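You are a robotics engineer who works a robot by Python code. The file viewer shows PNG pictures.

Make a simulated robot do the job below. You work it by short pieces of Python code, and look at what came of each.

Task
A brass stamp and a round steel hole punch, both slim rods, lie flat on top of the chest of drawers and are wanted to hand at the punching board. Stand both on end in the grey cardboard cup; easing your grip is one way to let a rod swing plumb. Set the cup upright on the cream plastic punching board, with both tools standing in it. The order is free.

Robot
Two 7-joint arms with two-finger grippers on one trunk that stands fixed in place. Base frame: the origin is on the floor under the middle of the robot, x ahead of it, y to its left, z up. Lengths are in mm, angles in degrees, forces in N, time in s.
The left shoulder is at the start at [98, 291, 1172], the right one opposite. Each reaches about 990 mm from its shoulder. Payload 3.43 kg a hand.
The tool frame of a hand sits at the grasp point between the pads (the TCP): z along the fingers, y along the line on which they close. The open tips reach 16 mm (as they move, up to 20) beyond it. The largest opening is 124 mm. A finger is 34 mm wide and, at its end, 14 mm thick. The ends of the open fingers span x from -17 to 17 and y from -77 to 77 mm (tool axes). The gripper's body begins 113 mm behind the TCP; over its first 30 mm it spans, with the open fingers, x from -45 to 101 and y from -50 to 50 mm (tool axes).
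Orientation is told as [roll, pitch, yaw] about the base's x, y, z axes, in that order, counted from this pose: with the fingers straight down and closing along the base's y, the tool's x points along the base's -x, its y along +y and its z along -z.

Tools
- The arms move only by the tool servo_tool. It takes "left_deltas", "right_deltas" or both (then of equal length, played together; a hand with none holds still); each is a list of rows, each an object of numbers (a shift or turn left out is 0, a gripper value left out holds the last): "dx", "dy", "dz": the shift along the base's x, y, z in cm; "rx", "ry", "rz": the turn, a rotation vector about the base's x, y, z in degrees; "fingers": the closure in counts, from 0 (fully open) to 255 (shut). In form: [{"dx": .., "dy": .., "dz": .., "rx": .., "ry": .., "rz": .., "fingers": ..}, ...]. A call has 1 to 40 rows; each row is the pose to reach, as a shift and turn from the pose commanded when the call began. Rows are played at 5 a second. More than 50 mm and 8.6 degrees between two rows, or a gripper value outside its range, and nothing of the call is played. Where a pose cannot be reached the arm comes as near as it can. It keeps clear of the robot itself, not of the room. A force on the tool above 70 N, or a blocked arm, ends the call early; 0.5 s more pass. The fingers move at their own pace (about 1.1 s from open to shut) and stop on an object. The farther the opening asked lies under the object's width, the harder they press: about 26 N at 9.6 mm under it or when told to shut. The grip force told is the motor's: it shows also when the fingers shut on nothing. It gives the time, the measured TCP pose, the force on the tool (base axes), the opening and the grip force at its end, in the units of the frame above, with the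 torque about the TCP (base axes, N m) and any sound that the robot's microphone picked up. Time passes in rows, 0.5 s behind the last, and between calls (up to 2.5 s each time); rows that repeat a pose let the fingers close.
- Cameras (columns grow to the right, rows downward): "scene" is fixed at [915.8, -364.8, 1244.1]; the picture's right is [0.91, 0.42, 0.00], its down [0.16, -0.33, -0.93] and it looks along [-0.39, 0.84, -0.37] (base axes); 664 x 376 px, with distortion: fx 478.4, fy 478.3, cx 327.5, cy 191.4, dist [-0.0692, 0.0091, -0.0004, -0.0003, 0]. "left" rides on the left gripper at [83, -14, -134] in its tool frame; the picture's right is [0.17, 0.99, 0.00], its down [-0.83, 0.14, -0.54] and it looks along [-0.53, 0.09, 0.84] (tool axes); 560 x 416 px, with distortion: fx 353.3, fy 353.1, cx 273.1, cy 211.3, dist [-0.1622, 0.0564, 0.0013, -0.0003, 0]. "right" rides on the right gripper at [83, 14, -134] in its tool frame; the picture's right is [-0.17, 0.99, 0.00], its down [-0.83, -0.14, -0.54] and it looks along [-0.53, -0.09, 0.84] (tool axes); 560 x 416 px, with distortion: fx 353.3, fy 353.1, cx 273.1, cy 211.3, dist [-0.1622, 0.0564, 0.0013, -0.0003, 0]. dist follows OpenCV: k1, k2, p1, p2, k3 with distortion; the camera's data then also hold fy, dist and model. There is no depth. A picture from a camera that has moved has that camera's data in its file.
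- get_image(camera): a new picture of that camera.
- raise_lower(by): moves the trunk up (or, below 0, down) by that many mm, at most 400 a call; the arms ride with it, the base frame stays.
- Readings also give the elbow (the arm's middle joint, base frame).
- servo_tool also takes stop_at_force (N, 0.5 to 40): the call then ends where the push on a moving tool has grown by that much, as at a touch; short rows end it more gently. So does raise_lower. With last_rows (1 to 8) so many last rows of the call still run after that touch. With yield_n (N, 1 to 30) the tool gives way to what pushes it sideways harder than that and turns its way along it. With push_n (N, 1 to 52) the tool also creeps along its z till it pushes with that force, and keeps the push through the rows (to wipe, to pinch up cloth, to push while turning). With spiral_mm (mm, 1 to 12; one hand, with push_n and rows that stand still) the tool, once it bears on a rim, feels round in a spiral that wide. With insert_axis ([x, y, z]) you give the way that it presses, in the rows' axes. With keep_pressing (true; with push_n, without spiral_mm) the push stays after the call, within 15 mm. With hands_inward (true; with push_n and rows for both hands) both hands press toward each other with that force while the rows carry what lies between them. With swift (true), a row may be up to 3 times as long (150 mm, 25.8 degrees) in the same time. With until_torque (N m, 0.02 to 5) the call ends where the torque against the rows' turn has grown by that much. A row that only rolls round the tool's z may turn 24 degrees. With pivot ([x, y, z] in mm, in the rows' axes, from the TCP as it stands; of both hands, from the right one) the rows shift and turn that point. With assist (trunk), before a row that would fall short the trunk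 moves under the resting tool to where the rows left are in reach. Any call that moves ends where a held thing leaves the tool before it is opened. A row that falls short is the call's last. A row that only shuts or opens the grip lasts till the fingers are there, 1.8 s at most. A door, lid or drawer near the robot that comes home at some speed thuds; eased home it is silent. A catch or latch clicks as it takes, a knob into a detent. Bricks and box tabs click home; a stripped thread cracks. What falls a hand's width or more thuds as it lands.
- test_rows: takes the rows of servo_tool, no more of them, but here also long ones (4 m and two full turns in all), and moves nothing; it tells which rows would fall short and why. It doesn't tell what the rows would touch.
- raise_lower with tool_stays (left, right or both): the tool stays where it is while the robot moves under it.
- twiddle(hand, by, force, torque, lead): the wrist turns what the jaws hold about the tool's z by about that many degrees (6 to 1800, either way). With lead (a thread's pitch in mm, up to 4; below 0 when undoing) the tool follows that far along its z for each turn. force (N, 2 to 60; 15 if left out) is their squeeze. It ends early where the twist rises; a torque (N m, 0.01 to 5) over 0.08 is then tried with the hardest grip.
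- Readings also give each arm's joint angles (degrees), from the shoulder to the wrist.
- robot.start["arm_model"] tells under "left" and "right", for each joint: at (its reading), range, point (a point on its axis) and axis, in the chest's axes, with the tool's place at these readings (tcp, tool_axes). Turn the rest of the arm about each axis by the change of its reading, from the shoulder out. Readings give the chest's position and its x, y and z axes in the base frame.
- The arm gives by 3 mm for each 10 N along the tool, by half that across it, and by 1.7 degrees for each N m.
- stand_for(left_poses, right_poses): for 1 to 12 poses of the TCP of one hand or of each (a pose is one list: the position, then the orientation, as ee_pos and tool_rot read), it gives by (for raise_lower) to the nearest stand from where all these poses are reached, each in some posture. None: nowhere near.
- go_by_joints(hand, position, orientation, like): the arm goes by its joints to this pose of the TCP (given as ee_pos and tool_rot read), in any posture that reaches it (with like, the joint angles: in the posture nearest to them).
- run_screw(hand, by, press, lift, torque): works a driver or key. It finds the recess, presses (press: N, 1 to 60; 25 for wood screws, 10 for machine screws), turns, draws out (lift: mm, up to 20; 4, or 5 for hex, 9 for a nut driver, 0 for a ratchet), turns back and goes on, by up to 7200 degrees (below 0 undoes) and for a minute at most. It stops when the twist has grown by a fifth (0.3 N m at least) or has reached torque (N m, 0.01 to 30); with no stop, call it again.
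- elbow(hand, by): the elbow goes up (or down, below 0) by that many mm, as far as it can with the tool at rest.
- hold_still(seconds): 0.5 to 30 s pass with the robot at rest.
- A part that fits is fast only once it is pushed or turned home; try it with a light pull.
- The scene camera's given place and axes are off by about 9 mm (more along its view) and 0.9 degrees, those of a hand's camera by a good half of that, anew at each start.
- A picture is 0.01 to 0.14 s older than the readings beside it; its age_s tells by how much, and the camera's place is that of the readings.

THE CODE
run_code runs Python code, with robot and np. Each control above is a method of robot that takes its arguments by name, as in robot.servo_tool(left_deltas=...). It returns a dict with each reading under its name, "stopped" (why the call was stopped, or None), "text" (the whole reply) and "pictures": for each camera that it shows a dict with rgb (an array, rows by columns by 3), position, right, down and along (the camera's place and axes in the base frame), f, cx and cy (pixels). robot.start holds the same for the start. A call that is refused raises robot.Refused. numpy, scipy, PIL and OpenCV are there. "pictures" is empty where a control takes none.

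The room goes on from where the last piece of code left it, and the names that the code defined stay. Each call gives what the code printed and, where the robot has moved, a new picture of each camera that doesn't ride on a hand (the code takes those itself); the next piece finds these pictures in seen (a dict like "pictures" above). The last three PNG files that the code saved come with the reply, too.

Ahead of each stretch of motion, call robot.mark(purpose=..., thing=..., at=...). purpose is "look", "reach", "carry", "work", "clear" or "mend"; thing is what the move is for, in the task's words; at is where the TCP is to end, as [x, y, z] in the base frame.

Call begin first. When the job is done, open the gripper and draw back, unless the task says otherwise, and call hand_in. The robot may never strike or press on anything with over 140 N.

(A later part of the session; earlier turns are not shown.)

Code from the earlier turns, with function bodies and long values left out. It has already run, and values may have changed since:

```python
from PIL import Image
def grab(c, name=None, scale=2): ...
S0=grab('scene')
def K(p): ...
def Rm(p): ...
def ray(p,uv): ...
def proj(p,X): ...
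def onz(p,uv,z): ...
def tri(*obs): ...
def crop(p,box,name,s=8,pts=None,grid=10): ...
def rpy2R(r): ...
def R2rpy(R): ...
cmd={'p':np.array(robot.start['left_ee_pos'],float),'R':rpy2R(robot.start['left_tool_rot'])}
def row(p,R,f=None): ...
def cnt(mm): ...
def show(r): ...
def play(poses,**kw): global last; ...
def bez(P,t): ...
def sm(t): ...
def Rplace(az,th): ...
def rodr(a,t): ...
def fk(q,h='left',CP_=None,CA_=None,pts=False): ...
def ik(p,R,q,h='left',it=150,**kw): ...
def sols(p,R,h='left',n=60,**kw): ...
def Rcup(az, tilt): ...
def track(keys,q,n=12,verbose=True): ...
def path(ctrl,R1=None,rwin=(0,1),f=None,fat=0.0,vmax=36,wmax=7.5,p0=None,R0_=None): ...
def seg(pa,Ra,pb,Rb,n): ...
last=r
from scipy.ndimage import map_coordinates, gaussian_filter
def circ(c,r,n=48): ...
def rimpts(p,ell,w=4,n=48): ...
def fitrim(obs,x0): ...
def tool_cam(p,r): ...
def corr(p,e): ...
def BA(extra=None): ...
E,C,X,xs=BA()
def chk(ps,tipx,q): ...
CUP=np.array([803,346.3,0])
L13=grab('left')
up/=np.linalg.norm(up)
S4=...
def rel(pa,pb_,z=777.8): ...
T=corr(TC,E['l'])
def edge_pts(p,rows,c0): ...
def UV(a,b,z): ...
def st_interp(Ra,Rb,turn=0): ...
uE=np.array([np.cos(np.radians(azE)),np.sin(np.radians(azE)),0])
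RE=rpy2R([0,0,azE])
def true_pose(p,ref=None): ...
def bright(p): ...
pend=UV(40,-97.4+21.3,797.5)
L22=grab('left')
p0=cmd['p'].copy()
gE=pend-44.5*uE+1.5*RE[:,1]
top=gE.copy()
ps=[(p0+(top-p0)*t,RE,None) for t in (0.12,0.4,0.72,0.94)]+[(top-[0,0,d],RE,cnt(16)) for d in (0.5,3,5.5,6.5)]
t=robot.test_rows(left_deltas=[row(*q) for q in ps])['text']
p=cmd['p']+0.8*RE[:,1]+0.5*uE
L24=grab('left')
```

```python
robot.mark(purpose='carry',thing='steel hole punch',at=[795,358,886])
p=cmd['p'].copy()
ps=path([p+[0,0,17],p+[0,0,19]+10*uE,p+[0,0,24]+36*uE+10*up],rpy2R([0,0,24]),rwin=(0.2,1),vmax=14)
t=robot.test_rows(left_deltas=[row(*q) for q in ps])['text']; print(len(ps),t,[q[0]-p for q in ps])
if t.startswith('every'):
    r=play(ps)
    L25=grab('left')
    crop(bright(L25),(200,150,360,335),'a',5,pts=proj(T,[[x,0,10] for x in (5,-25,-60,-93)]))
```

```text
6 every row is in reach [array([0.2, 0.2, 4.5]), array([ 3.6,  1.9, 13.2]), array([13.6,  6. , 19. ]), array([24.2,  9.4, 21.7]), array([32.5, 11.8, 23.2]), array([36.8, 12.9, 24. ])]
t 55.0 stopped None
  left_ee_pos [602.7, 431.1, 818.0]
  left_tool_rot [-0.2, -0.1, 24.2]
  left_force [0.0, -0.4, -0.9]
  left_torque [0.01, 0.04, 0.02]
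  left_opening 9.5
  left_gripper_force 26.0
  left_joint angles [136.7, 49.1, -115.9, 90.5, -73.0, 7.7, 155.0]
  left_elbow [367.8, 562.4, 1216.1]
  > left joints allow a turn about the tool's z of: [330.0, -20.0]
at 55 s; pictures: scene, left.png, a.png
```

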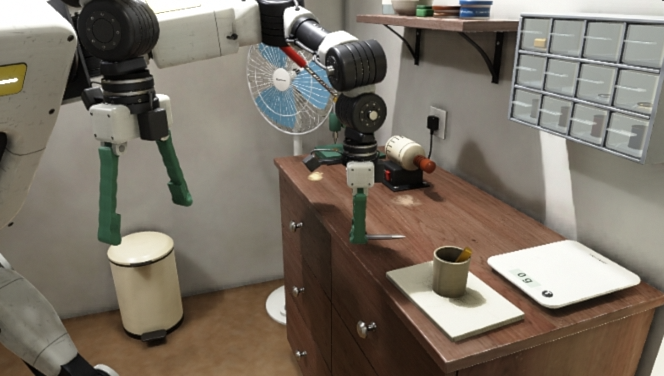

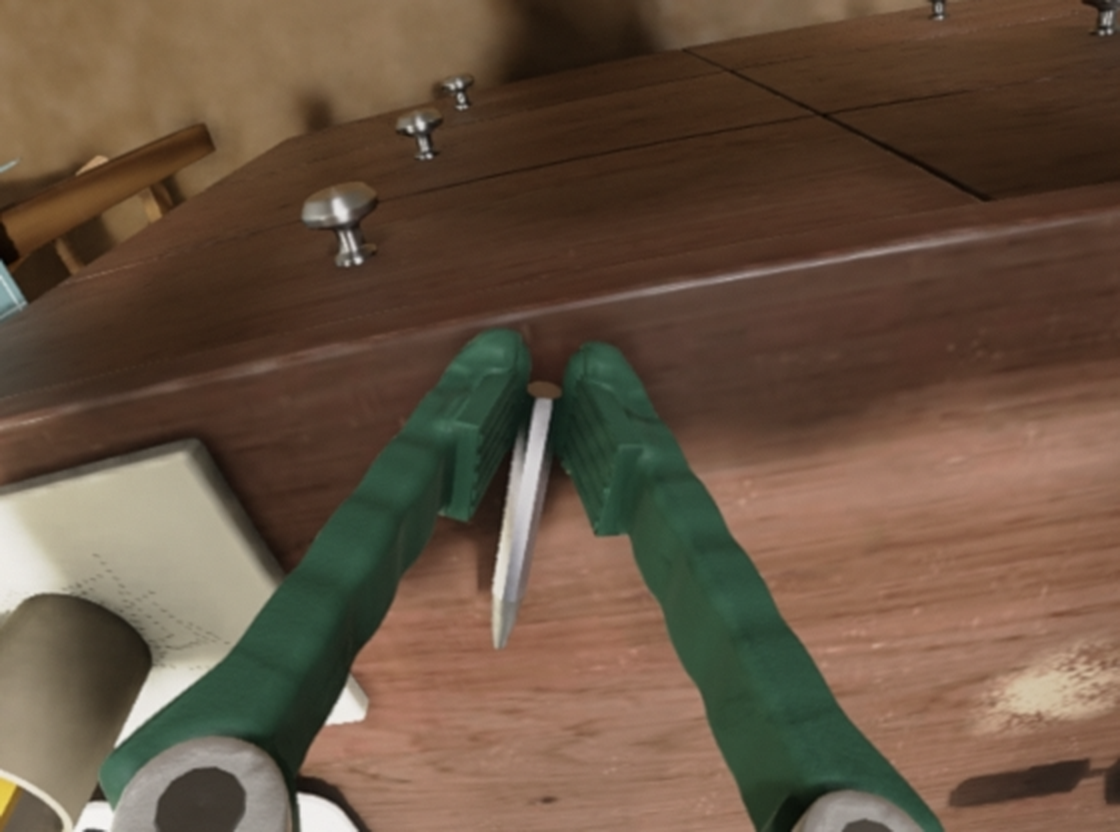

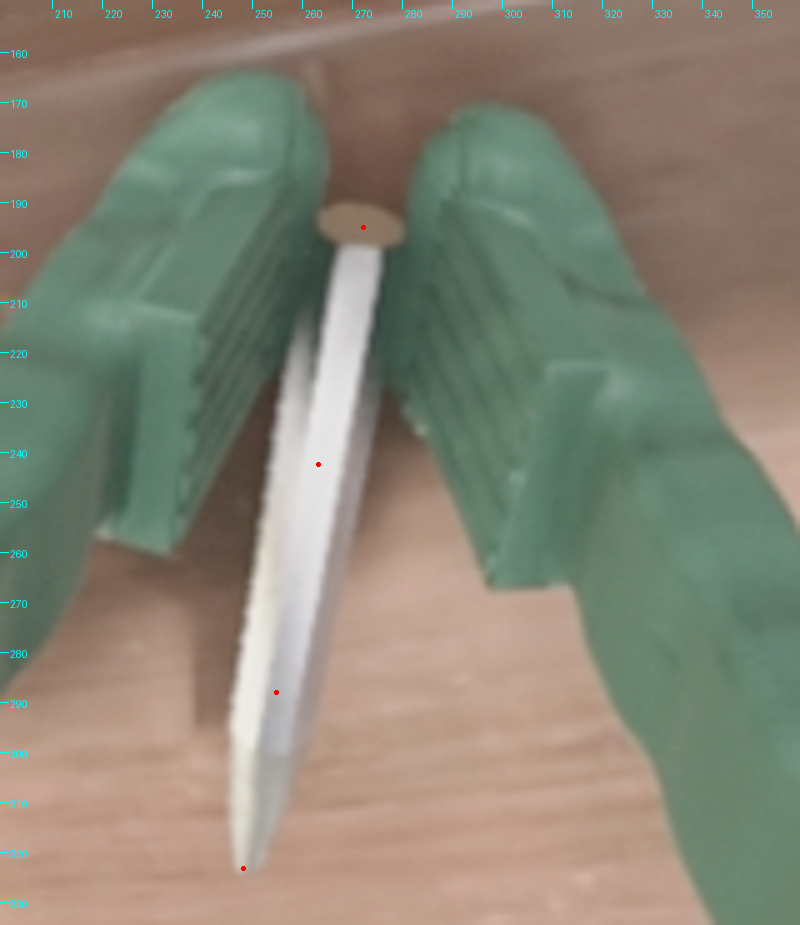

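```python
fd=np.array([np.cos(np.radians(10)),np.sin(np.radians(10)),0]); ld=np.array([-fd[1],fd[0],0])
st,err=tri((corr(L13,E['l']),(272,182)),(corr(S4,E['s']),(468.3,248.8))); print('stamp top',st,(st-CUP)@fd,(st-CUP)@ld,err)
for z in (805,815): w=onz(corr(L13,E['l']),(257.5,277),z); print('stamp low',(w-CUP)@fd,(w-CUP)@ld)
tipW=CUP-4*fd+11*ld+[0,0,793]; rimW=CUP+1.5*fd+19.5*ld+[0,0,857]
xa=(rimW-tipW)/np.linalg.norm(rimW-tipW); za=fd-(fd@xa)*xa; za/=np.linalg.norm(za); Rq=np.array([xa,np.cross(za,xa),za]).T
PT=np.array([-93,0,10.]); pfin=tipW-Rq@PT; over=pfin+[0,0,64+20]; print(pfin,R2rpy(Rq))
TURN=[1]
ps=path([cmd['p']+[45,15,50],over+[-70,40,5],over],Rq,vmax=36,wmax=8.2)
TURN=[0]
print(len(ps),robot.test_rows(left_deltas=[row(*q) for q in ps])['text']); chk(ps,-93,np.array(last['left_joint angles']))
```

```text
stamp top [829.1 349.5 871.7] 26.28119245801084 -1.4035104620712797 [1.168619945817258, 1.1686199458173117]
stamp low 8.658329427182148 -2.891867522795801
stamp low 2.50714599698653 -2.053149076600063
[793.  368.2 885.7] [  57.4   81.  -112.9]
29 left hand would fall short: row 28 (row 28: the arm would meet the robot's body; short by 5.0 mm and 261.0 degrees; another posture of the arm reaches the last pose; with assist the robot looks for a place from which the rows are in reach)
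[605.3 431.6 819.6] tip [691.9 466.  807.8] d 163 [ 137.2   49.2 -116.1   91.1  -72.8    7.1  152.9] 2
[609.7 432.7 824.7] tip [699.3 459.8 816.4] d 154 [ 138.2   50.1 -116.4   92.8  -71.7    5.4  148.9] 4
[616.  433.7 832. ] tip [708.5 450.  829. ] d 140 [ 139.4   51.3 -116.8   95.1  -70.2    2.8  143.1] 6
[622.3 434.2 839.5] tip [716.1 439.3 841.5] d 127 [ 140.7   52.3 -117.3   97.4  -68.8    0.2  137.3] 6
[628.5 434.2 846.9] tip [722.1 428.1 853.6] d 115 [ 141.8   53.2 -117.7   99.6  -67.4   -2.5  131.3] 6
[634.8 433.9 854.4] tip [726.5 416.6 865.2] d 104 [ 142.9   54.  -118.2  101.6  -66.    -5.3  125.3] 6
[641.  433.2 861.8] tip [729.5 404.9 876. ] d 94 [ 143.9   54.8 -118.7  103.5  -64.6   -8.1  119.2] 6
[647.3 432.2 869.2] tip [731.3 393.4 885.7] d 86 [ 144.8   55.4 -119.3  105.4  -63.1  -11.   113.1] 6
[653.6 430.9 876.5] tip [732.  382.2 894.3] d 80 [ 145.6   55.9 -119.9  107.1  -61.6  -14.   106.8] 6
[660.  429.4 883.7] tip [731.7 371.5 901.6] d 76 [ 146.3   56.4 -120.4  108.6  -60.1  -17.1  100.3] 6
[666.4 427.7 890.8] tip [730.9 361.4 907.5] d 74 [ 146.9   56.7 -121.1  110.1  -58.5  -20.2   93.8] 7
[672.8 425.7 897.8] tip [729.6 352.2 911.9] d 74 [ 147.4   57.  -121.7  111.4  -56.8  -23.4   87.1] 7
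[679.4 423.6 904.7] tip [728.2 343.9 915. ] d 75 [ 147.8   57.1 -122.4  112.6  -55.   -26.6   80.3] 7
[686.  421.2 911.4] tip [726.8 336.7 916.6] d 77 [ 148.1   57.2 -123.2  113.6  -53.   -29.9   73.3] 7
[692.7 418.6 918. ] tip [725.8 330.7 917. ] d 79 [ 148.3   57.1 -124.   114.5  -50.8  -33.3   66. ] 7
[699.5 415.9 924.4] tip [725.3 325.9 916.1] d 80 [ 148.3   57.  -124.9  115.3  -48.3  -36.7   58.5] 7
[706.5 412.9 930.5] tip [725.5 322.4 914.2] d 81 [ 148.3   56.7 -125.9  115.8  -45.5  -40.1   50.7] 8
[713.5 409.8 936.5] tip [726.7 320.2 911.5] d 81 [ 148.2   56.4 -127.   116.2  -42.2  -43.5   42.6] 8
[720.7 406.5 942.1] tip [728.9 319.2 908.1] d 79 [ 148.1   55.9 -128.3  116.5  -38.3  -46.8   34. ] 9
[728.1 403.  947.4] tip [732.3 319.6 904.2] d 76 [ 147.9   55.3 -129.9  116.5  -33.7  -50.1   24.9] 9
[735.6 399.3 952.3] tip [736.9 321.2 900.1] d 71 [ 147.8   54.4 -132.   116.4  -28.1  -53.3   15.2] 10
[743.3 395.3 956.8] tip [742.8 323.8 895.9] d 64 [ 147.9   53.2 -134.7  116.   -21.4  -56.2    5. ] 10
[751.2 391.3 960.8] tip [749.9 327.5 891.7] d 56 [ 148.3   51.3 -138.5  115.4  -13.5  -58.9   -5.4] 10
[759.2 387.  964.2] tip [758.2 332.1 887.9] d 47 [ 149.    48.4 -143.4  114.4   -4.5  -61.4  -15.4] 10
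[767.5 382.5 966.9] tip [767.6 337.5 884.4] d 36 [ 148.3   45.8 -147.   113.1    5.3  -63.7  -27.1] 12
[775.8 377.9 968.8] tip [777.9 343.5 881.4] d 25 [ 144.9   45.2 -147.   111.2   17.2  -65.5  -43.7] 17
[784.3 373.2 969.8] tip [788.8 350.  878.8] d 15 [ 141.    43.9 -147.   108.7   30.1  -66.5  -60.8] 17
[790.2 369.8 969.8] tip [796.8 354.7 877.3] d 10 [ 138.2   42.6 -147.   106.6   38.9  -66.8  -72.3] 11
[793.  368.2 969.7] tip [800.6 357.  876.7] d 11 [ 136.9   41.9 -147.   105.4   42.8  -66.9  -77.4] 5
at 55 s; pictures: scene
```

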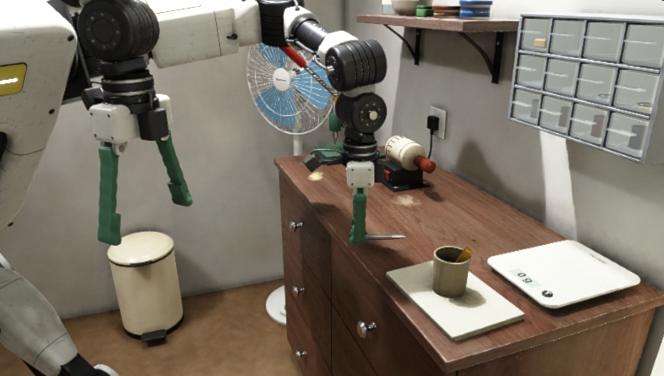

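```python
def plan(az,tf,tl,rf,rl):
    tipW=CUP+tf*fd+tl*ld+[0,0,793]; rimW=CUP+rf*fd+rl*ld+[0,0,857]; h=np.array([np.cos(np.radians(az)),np.sin(np.radians(az)),0])
    xa=(rimW-tipW)/np.linalg.norm(rimW-tipW); za=h-[0,0,(h@xa)/xa[2]]; za/=np.linalg.norm(za); Rq=np.array([xa,np.cross(za,xa),za]).T
    pfin=tipW-Rq@PT; over=pfin+[0,0,84]
    TURN[0]=1; ps=path([cmd['p']+[45,15,50],over+[-70,40,5],over],Rq,vmax=36,wmax=8.2); TURN[0]=0
    return ps,pfin,Rq
for a in [(10,-11,10,5,19),(10,-9,10,4,19.3),(0,-9,10,4,19.3),(0,-7,10.5,3,19.5),(-5,-5,10.5,2,19.5),(20,-11,10,5,19),(20,-9,10,4,19.3)]:
    ps,pfin,Rq=plan(*a); print(a,len(ps),robot.test_rows(left_deltas=[row(*q) for q in ps+[(pfin+[0,0,d],Rq,None) for d in (60,30,0,-5)]])['text'])
    q=np.array(last['left_joint angles']); mx=0
    for p,R,f in ps+[(pfin+[0,0,d],Rq,None) for d in (60,40,20,0)]:
        qn,e=ik(p,R,q,it=40); mx=max(mx,np.abs(qn-q).max()); q=qn
    print('    ',q,round(mx))
```

```text
(10, -11, 10, 5, 19) 28 left hand would fall short: row 27, 28, 29, 30, 31, 32 (row 27: joint 3, 5 at its end (1 is at the shoulder); short by 6.0 mm and 221.0 degrees; another posture of the arm reaches the last pose; with assist the robot looks for a place from which the rows are in reach)
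     [ 135.3   37.7 -147.   100.2   16.   -64.1  -49.9] 8
(10, -9, 10, 4, 19.3) 28 left hand would fall short: row 27 (row 27: the arm would meet the robot's body; short by 5.0 mm and 271.0 degrees; another posture of the arm reaches the last pose; with assist the robot looks for a place from which the rows are in reach)
     [ 132.2   38.3 -146.9   99.5   27.6  -65.4  -59.7] 10
(0, -9, 10, 4, 19.3) 29 left hand would fall short: row 27, 28, 29, 30, 31, 32, 33 (row 27: joint 5, 7 at its end (1 is at the shoulder); short by 3.0 mm and 108.0 degrees; another posture of the arm reaches the last pose; with assist the robot looks for a place from which the rows are in reach)
     [ 129.1   43.6 -147.    97.5   41.7  -50.4  -72.4] 11
(0, -7, 10.5, 3, 19.5) 29 left hand would fall short: row 26, 27, 28, 29, 30, 31, 32, 33 (row 26: joint 5, 7 at its end (1 is at the shoulder); short by 3.0 mm and 115.0 degrees; another posture of the arm reaches the last pose; with assist the robot looks for a place from which the rows are in reach)
     [ 126.6   43.1 -147.    96.4   48.5  -50.5  -77.6] 11
(-5, -5, 10.5, 2, 19.5) 30 left hand would fall short: row 27 (row 27: the arm would meet the robot's body; short by 7.0 mm and 247.0 degrees; another posture of the arm reaches the last pose; with assist the robot looks for a place from which the rows are in reach)
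     [ 119.8   47.3 -139.6   93.7   53.   -40.   -85.5] 11
(20, -11, 10, 5, 19) 27 every row is in reach
     [ 139.4   21.5 -147.    96.5  -42.2  -66.2    9.9] 6
(20, -9, 10, 4, 19.3) 27 every row is in reach
     [ 138.2   21.2 -147.    96.4  -43.5  -69.6   12.3] 6
at 55 s; pictures: scene
```

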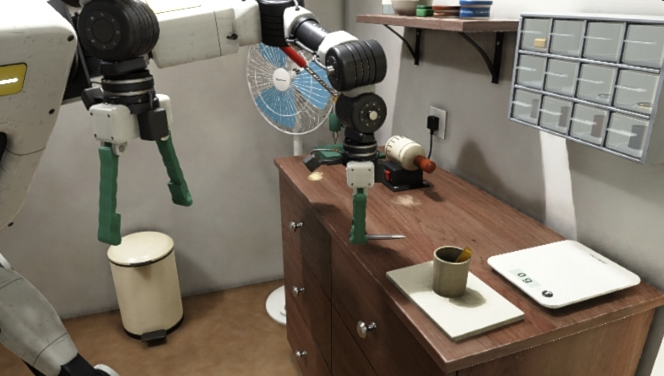

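```python
def rows_of(poses):
    out=[];prev=np.zeros(3)
    for q in poses:
        r=row(*q); rv=np.array([r['rx'],r['ry'],r['rz']]); n=np.linalg.norm(rv)
        if n>1e-6:
            alt=rv*(1-360/n)
            if np.linalg.norm(alt-prev)<np.linalg.norm(rv-prev): rv=alt
        r['rx'],r['ry'],r['rz']=map(float,rv); prev=rv; out.append(r)
    return out
def play(poses,**kw):
    global last
    r=robot.servo_tool(left_deltas=rows_of(poses),**kw); last=r
    if r['stopped'] is None: cmd['p']=np.array(poses[-1][0],float); cmd['R']=poses[-1][1]
    else: cmd['p']=np.array(r['left_ee_pos'],float); cmd['R']=rpy2R(r['left_tool_rot'])
    show(r); return r
for a in [(10,-11,10,5,19),(10,-9,10,4,19.3),(14,-7,10,3,19.5),(15,-5,10.5,2,19.5),(20,-5,10.5,2,19.5)]:
    ps,pfin,Rq=plan(*a); print(a,len(ps),robot.test_rows(left_deltas=rows_of(ps+[(pfin+[0,0,d],Rq,None) for d in (60,30,0,-5)]))['text'])
    q=np.array(last['left_joint angles']); mx=0
    for p,R,f in ps+[(pfin+[0,0,d],Rq,None) for d in (60,40,20,0)]:
        qn,e=ik(p,R,q,it=40); mx=max(mx,np.abs(qn-q).max()); q=qn
    print('    ',q,round(mx))
```

```text
(10, -11, 10, 5, 19) 28 every row is in reach
     [ 135.3   37.7 -147.   100.2   16.   -64.1  -49.9] 8
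(10, -9, 10, 4, 19.3) 28 every row is in reach
     [ 132.2   38.3 -146.9   99.5   27.6  -65.4  -59.7] 10
(14, -7, 10, 3, 19.5) 28 every row is in reach
     [ 131.2   35.6 -147.    98.9   27.5  -71.9  -58.1] 12
(15, -5, 10.5, 2, 19.5) 28 every row is in reach
     [ 127.5   34.9 -147.    97.    42.2  -73.8  -71. ] 18
(20, -5, 10.5, 2, 19.5) 27 every row is in reach
     [ 135.2   19.3 -147.    95.   -50.1  -76.    20.7] 6
at 55 s; pictures: scene
```

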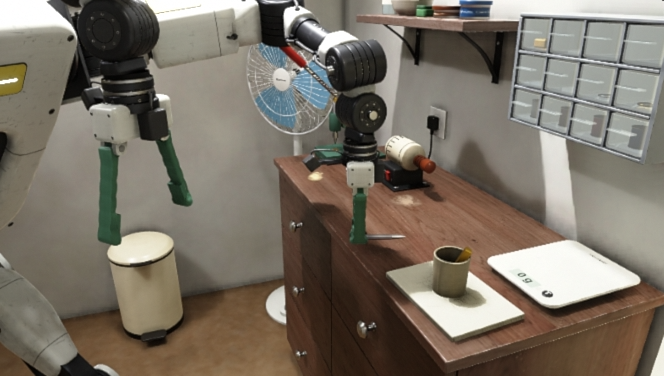

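```python
ps,pfin,Rq=plan(10,-9,10,3,19.3)
for p,R,f in ps:
    for x in (-93,-60):
        w=p+R@[x,0,10]; d=np.linalg.norm((w-CUP)[:2]); assert d>55 or w[2]>874,(w,d)
t=robot.test_rows(left_deltas=rows_of(ps))['text']; print(t,pfin)
if t.startswith('every'):
    robot.mark(purpose='carry',thing='steel hole punch',at=pfin.tolist())
    r=play(ps)
    L26=grab('left'); c=corr(L26,E['l'])
    crop(bright(L26),(200,255,330,400),'a',7,pts=np.vstack([proj(c,circ([CUP[0],CUP[1],857],28.6,24)),proj(T,[PT])]))
    S7=grab('scene','s'); crop(S7,(390,150,520,310),'s',6)
```

```text
every row is in reach [797.1 368.8 885.3]
t 61.1 stopped None
  left_ee_pos [798.9, 369.3, 971.0]
  left_tool_rot [36.3, 76.9, -132.9]
  left_force [0.0, -0.3, -0.1]
  left_torque [-0.02, 0.02, 0.01]
  left_opening 9.5
  left_gripper_force 25.7
  left_joint angles [135.4, 48.0, -133.0, 107.2, 16.2, -64.7, -65.6]
  left_elbow [372.7, 560.7, 1200.8]
  > left joints allow a turn about the tool's z of: [120.0, -360.0]
at 61 s; pictures: scene, left.png, a.png, s.png
```

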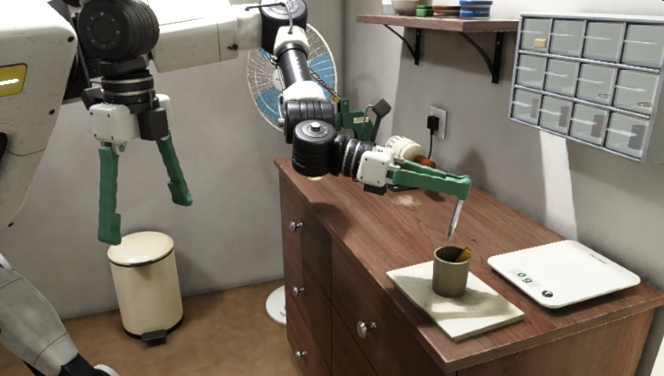

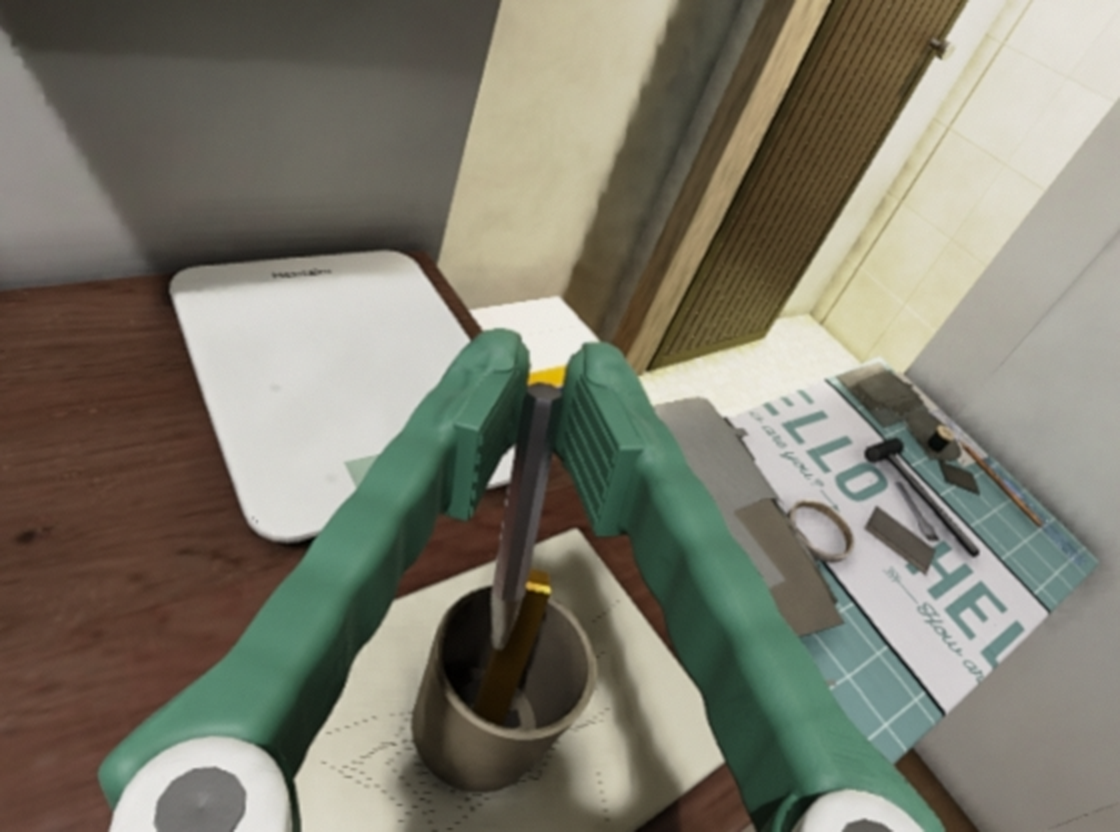

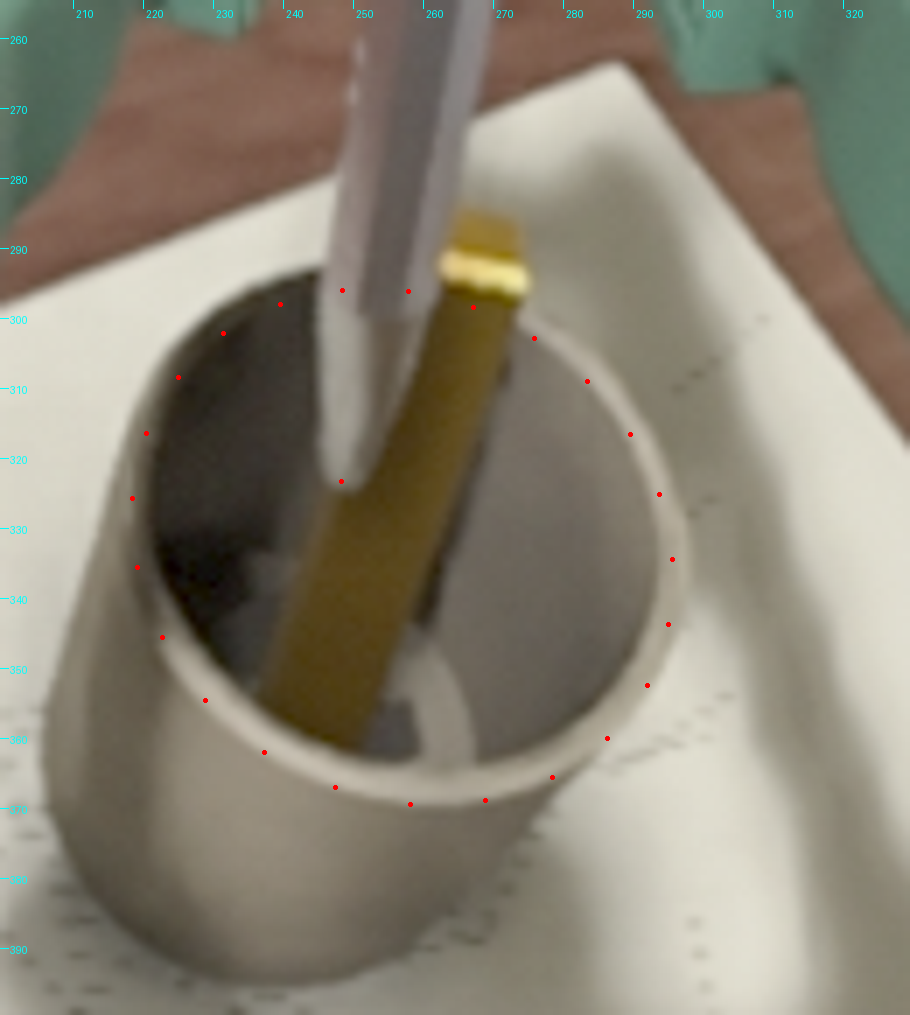

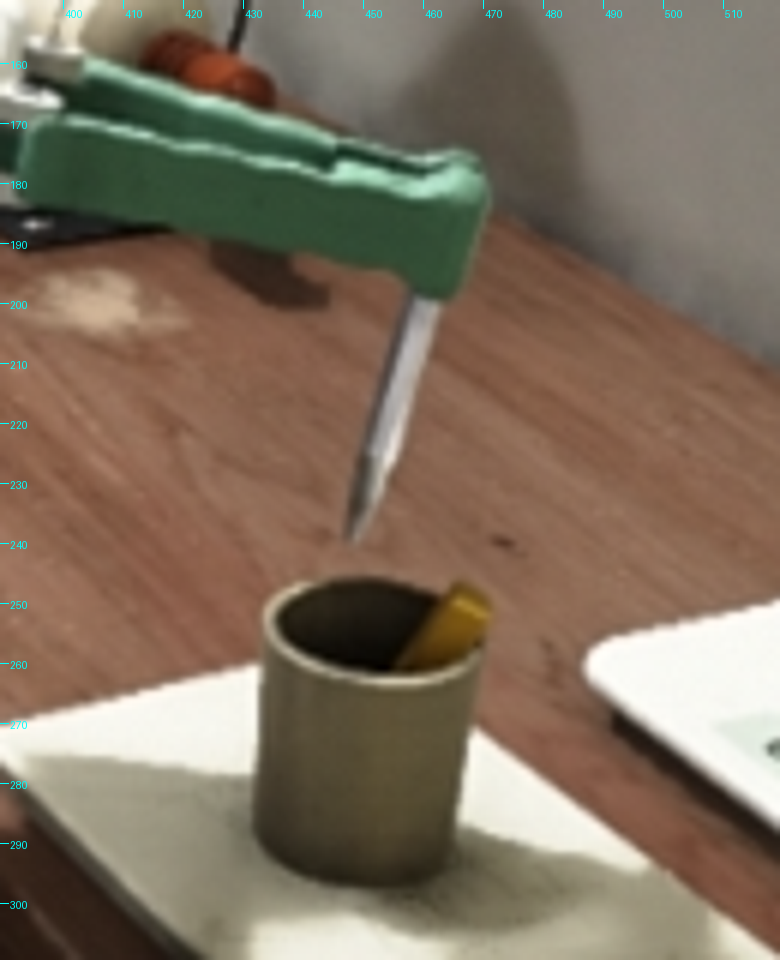

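```python
c=corr(L26,E['l'])
# left edge of the stamp's upper face, on the plane of that face
n_=-fd*np.cos(np.radians(25))+np.array([0,0,np.sin(np.radians(25))]); P0=st+6*n_
ls=[]
for uv in [(237,354),(245.5,327),(263,297)]:
    o,d=ray(c,uv); w=o+d*((P0-o)@n_)/(d@n_); ls.append((w-CUP)@ld); print('stamp edge f,l,z',(w-CUP)@fd,ls[-1],w[2])
tp,err=tri((c,(248.5,323.5)),(corr(S7,E['s']),(447.7,240))); print('point',(tp-CUP)@fd,(tp-CUP)@ld,tp[2],err)
if (tp-CUP)@ld-max(ls)>4:
    r=play(path([pfin+[0,0,11]],vmax=16))
    r=play([(pfin+[0,0,d],Rq,None) for d in (9,7,5.5,4,2.5,1,0,-1,-2,-3,-4)],stop_at_force=3)
    L27=grab('left'); S8=grab('scene','s'); crop(S8,(390,190,520,310),'s',6)
```

```text
stamp edge f,l,z -4.168714893432794 6.880344926719335 820.6120992989577
stamp edge f,l,z 7.1975587323007 7.10057060420339 844.9871517497484
stamp edge f,l,z 19.359799498722722 1.671158924119375 871.0691612422439
point -7.771398272642265 11.076675722006254 876.5978462857227 [0.727898245765735, 0.727898245765805]
at 61 s; pictures: none, as the robot has not moved
```

```python
ls=[]
for uv in [(251,360),(258.5,338),(267,314)]:
    o,d=ray(c,uv); w=o+d*((P0-o)@n_)/(d@n_); ls.append((w-CUP)@ld+12.2); print('right edge+12',(w-CUP)@fd,ls[-1],w[2])
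for uv in [(237,354),(245.5,327)]:
    o,d=ray(c,uv); w=o+d*((P0-12*n_-o)@n_)/(d@n_); ls.append((w-CUP)@ld); print('left lower edge',(w-CUP)@fd,ls[-1],w[2])
if (tp-CUP)@ld-max(ls)>4:
    r=play(path([pfin+[0,0,11]],vmax=16))
    r=play([(pfin+[0,0,d],Rq,None) for d in (9,7,5.5,4,2.5,1,0,-1,-2,-3,-4)],stop_at_force=3)
    L27=grab('left'); S8=grab('scene','s'); crop(S8,(390,190,520,310),'s',6)
```

```text
right edge+12 -5.603868018386469 6.855123263154548 817.5344034905036
right edge+12 3.936224662697612 7.011195795539559 837.9931982673909
right edge+12 13.631184594039734 6.91082445988407 858.784106934217
left lower edge 2.3160103119324678 4.459001472440311 806.1242183816362
left lower edge 14.307615788865682 4.691343181538353 831.8402993149397
t 62.9 stopped None
  left_ee_pos [796.7, 369.2, 897.7]
  left_tool_rot [36.4, 76.6, -132.7]
  left_force [0.0, -0.2, -0.3]
  left_torque [0.0, -0.01, -0.03]
  left_opening 9.5
  left_gripper_force 25.8
  left_joint angles [117.9, 47.2, -124.8, 100.2, 36.5, -61.3, -85.5]
  left_elbow [373.4, 554.2, 1120.0]
  > left joints allow a turn about the tool's z of: [110.0, -350.0]
t 64.9 stopped stopped in row 8 (left hand): the force on the tool changed by as much as was asked; the commanded pose now lies on the row's line, as far along as the tool got
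  left_ee_pos [796.1, 368.2, 888.4]
  left_tool_rot [36.7, 76.7, -132.3]
  left_force [0.5, -0.6, 0.2]
  left_torque [-0.01, -0.03, 0.01]
  left_opening 9.5
  left_gripper_force 25.8
  left_joint angles [114.2, 47.3, -121.7, 99.1, 38.8, -60.1, -89.0]
  left_elbow [371.0, 556.9, 1105.7]
  > left joints allow a turn about the tool's z of: [110.0, -350.0]
  > stopped in row 8 (left hand): the force on the tool changed by as much as was asked; the commanded pose now lies on the row's line, as far along as the tool got
at 65 s; pictures: scene, left.png, s.png
```

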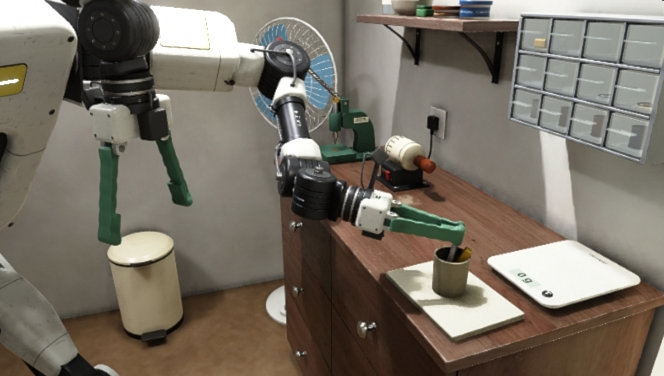

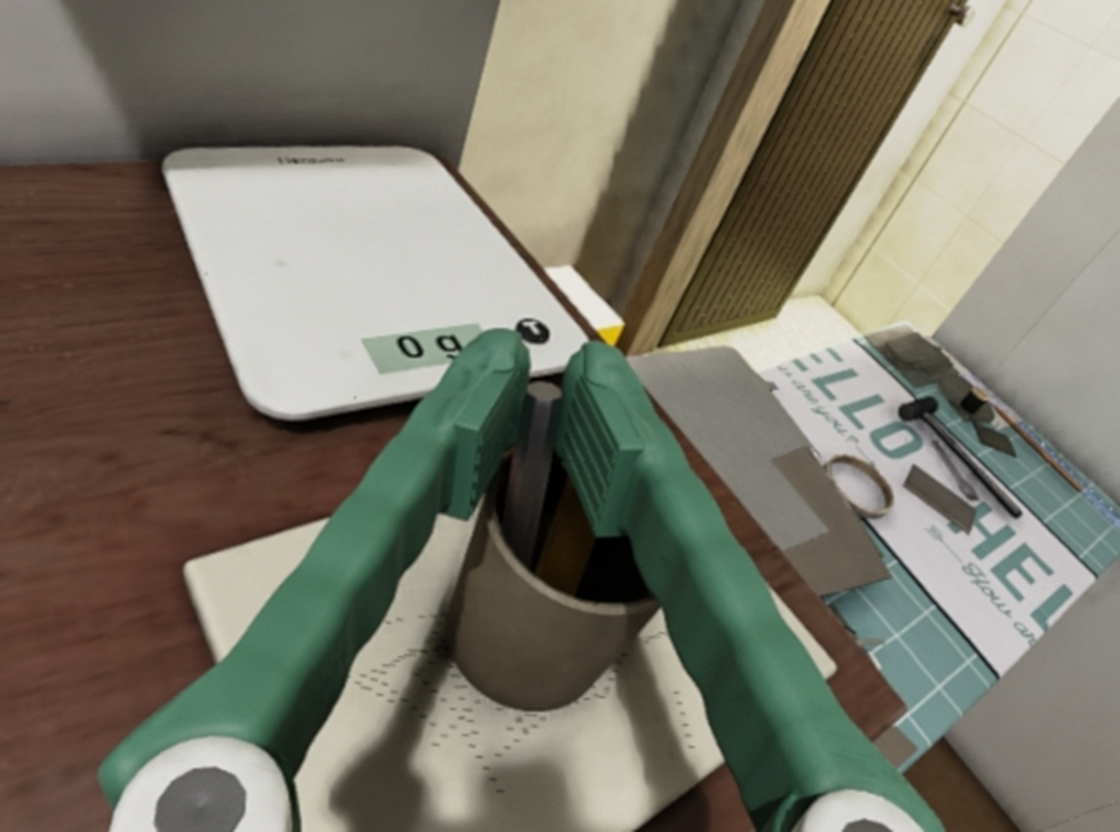

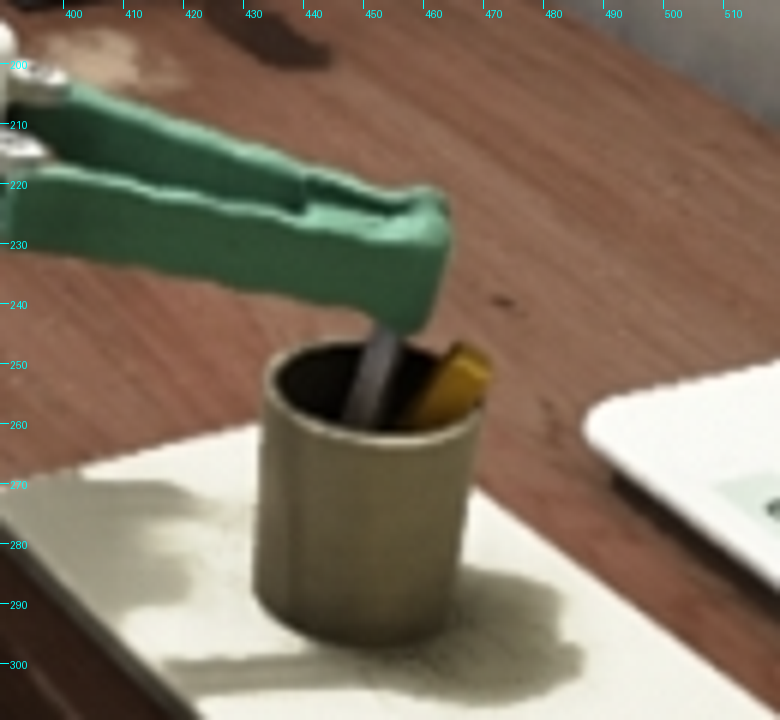

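```python
cmd['p']=np.array([pfin[0],pfin[1],888.]); cmd['R']=Rq
back=cmd['p']-110*fd+20*ld+[0,0,85]
robot.mark(purpose='clear',thing='steel hole punch',at=back.tolist())
r=play([(cmd['p'],Rq,cnt(22))])
L28=grab('left'); S8=grab('scene','s'); crop(S8,(390,190,520,310),'s',6)
```

```text
t 65.5 stopped None
  left_ee_pos [796.0, 368.3, 888.2]
  left_tool_rot [36.6, 76.7, -132.5]
  left_force [1.0, 0.0, -0.9]
  left_torque [-0.01, 0.04, 0.02]
  left_opening 22.0
  left_gripper_force 0.1
  left_joint angles [114.2, 47.3, -121.7, 99.1, 38.8, -60.1, -89.0]
  left_elbow [371.0, 556.9, 1105.7]
  > left joints allow a turn about the tool's z of: [110.0, -350.0]
at 66 s; pictures: scene, left.png, s.png
```

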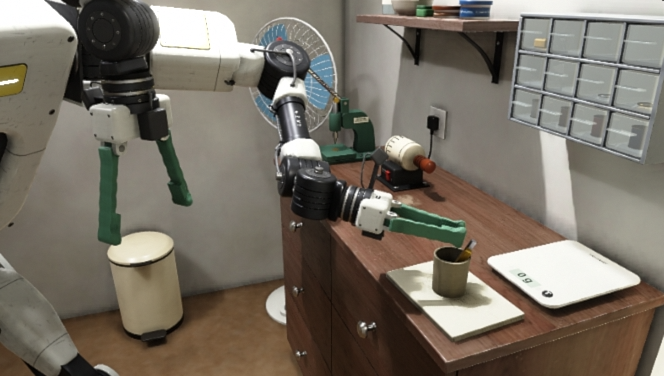

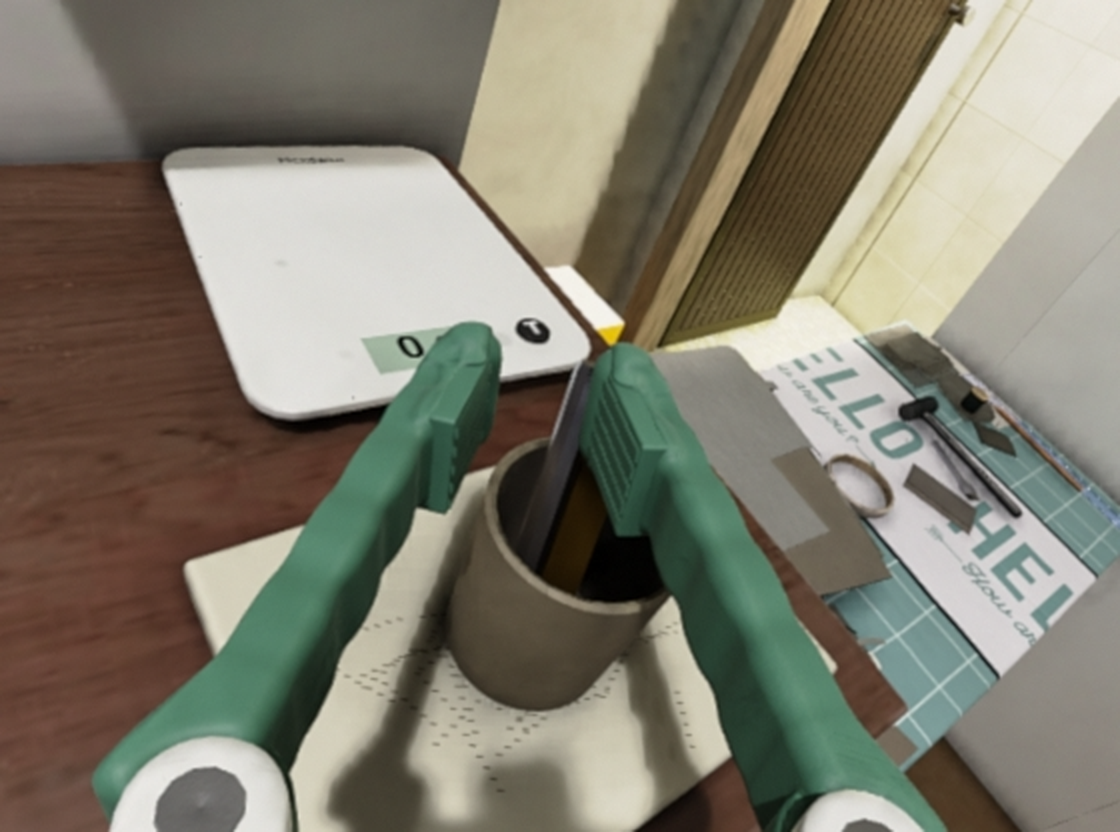

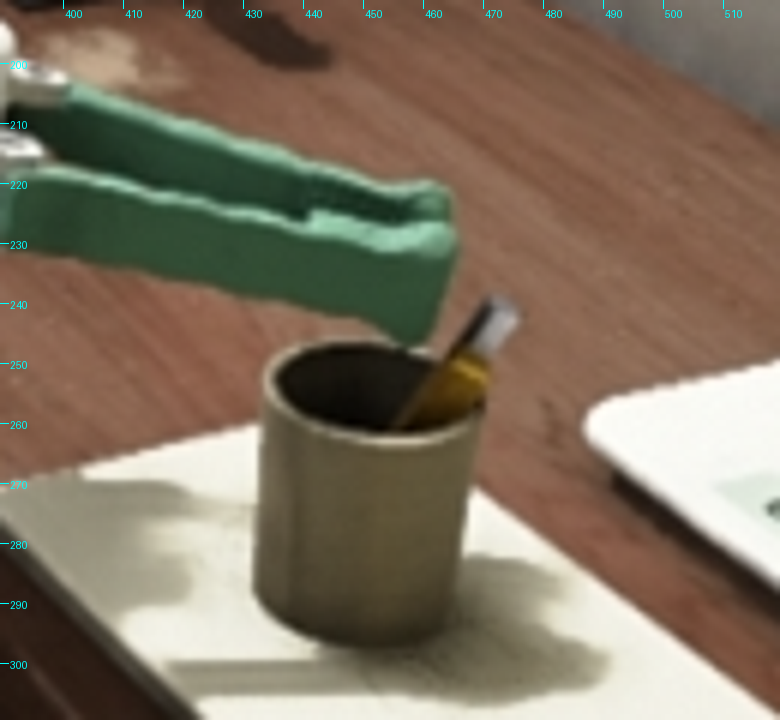

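```python
ps=path([back],f=0,fat=0.2,vmax=32)
t=robot.test_rows(left_deltas=rows_of(ps))['text']; print(t)
if t.startswith('every'):
    r=play(ps)
    L29=grab('left'); S9=grab('scene','s'); crop(S9,(375,215,535,350),'s',6)
    d=np.abs(gaussian_filter(S9['rgb'].astype(float),(1,1,0))-gaussian_filter(S0['rgb'].astype(float),(1,1,0))).max(2)
    Image.fromarray(np.clip(d*4,0,255).astype(np.uint8)).resize((1328,752)).save('d.png')
```

```text
every row is in reach
t 67.7 stopped None
  left_ee_pos [685.0, 370.2, 974.0]
  left_tool_rot [36.2, 76.6, -133.1]
  left_force [0.0, 0.4, 0.4]
  left_torque [0.0, 0.0, 0.02]
  left_opening 123.9
  left_gripper_force 0.0
  left_joint angles [110.2, 57.1, -116.4, 126.0, 73.5, -66.7, -132.7]
  left_elbow [321.2, 597.9, 1101.1]
  > left joints allow a turn about the tool's z of: [40.0, -320.0]
at 68 s; pictures: scene, left.png, s.png, d.png
```

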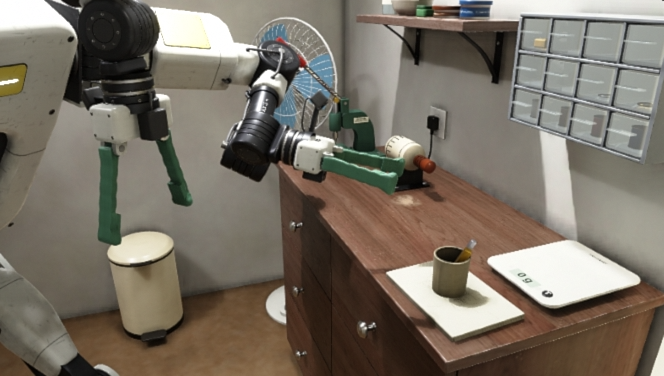

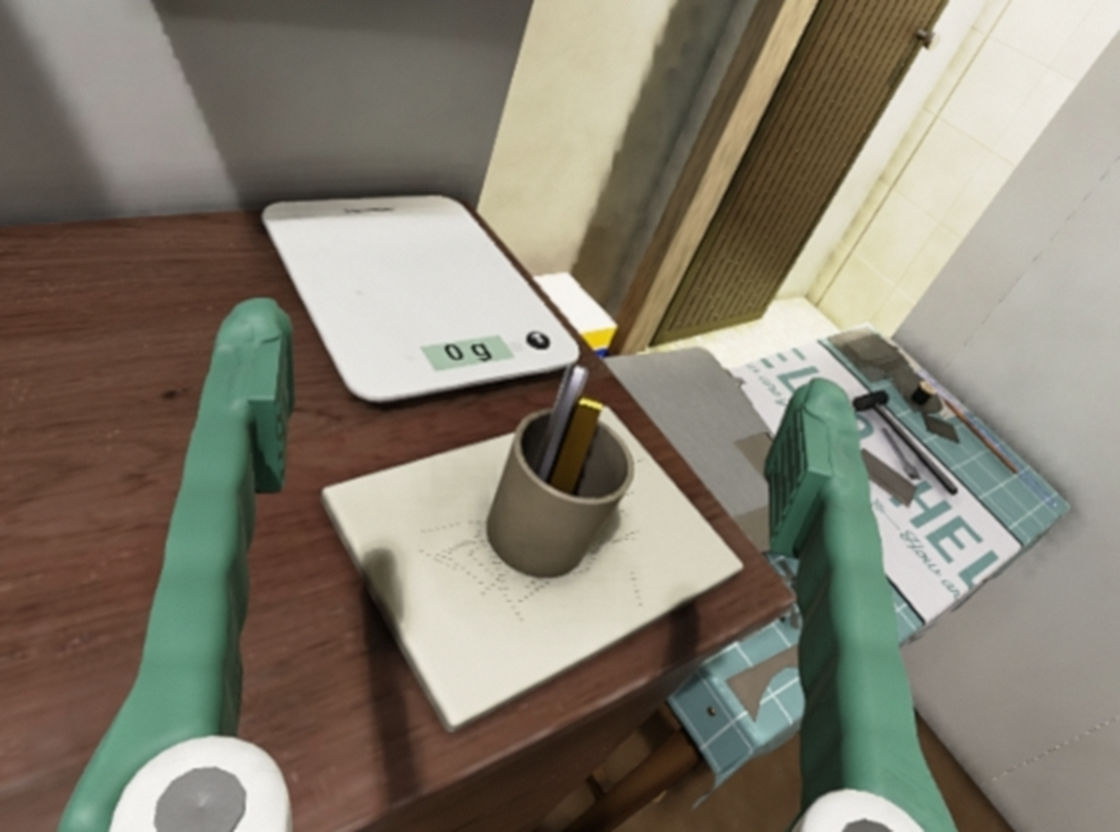

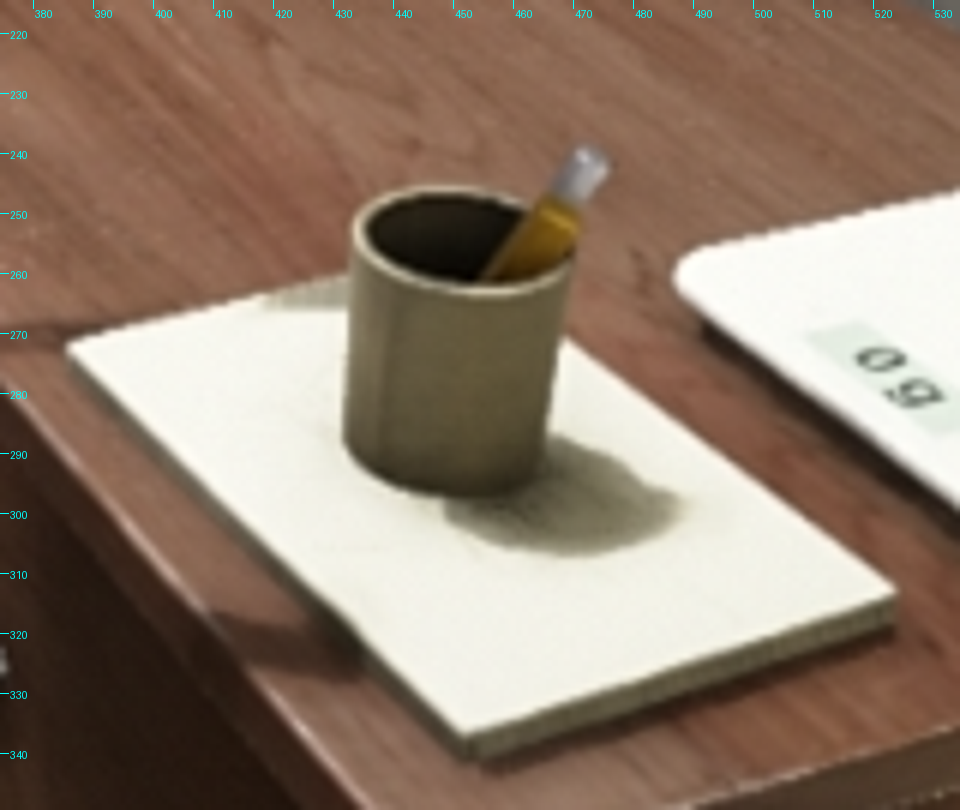

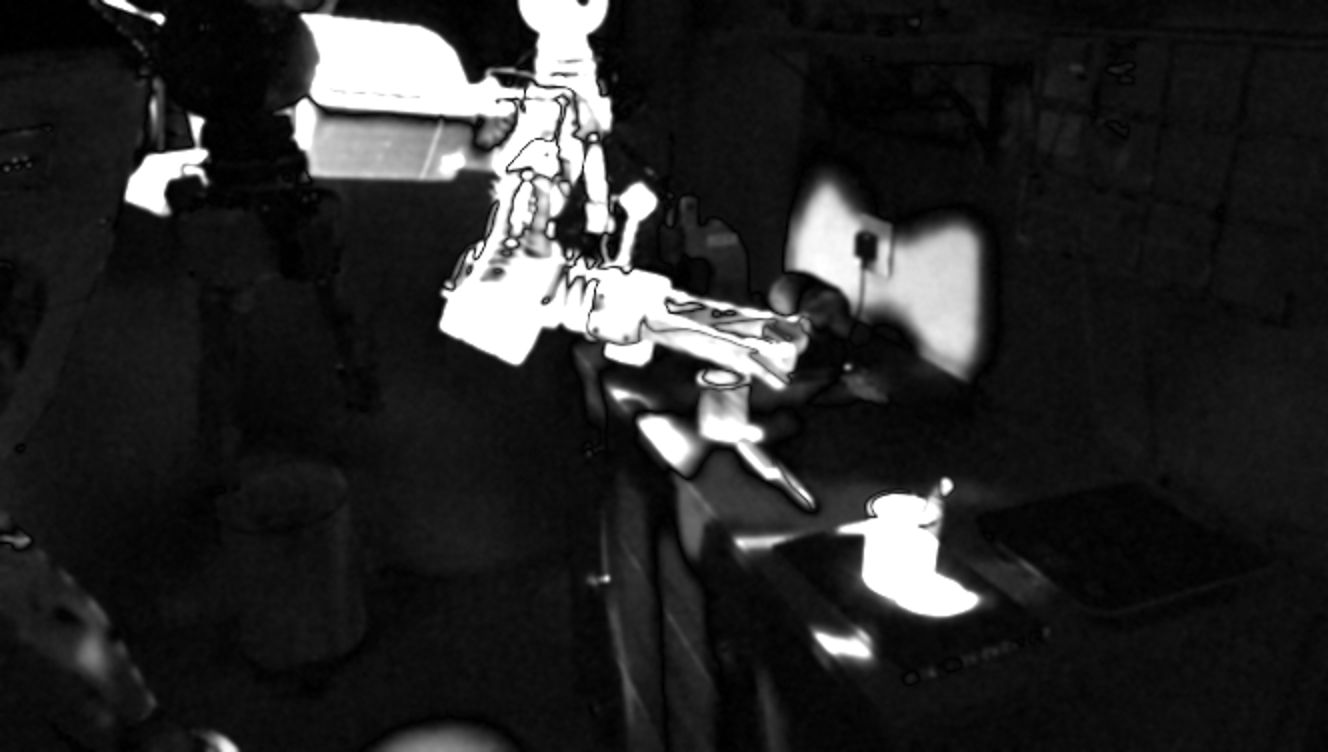

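Request:
hand_in()

```text
Handed in.
```

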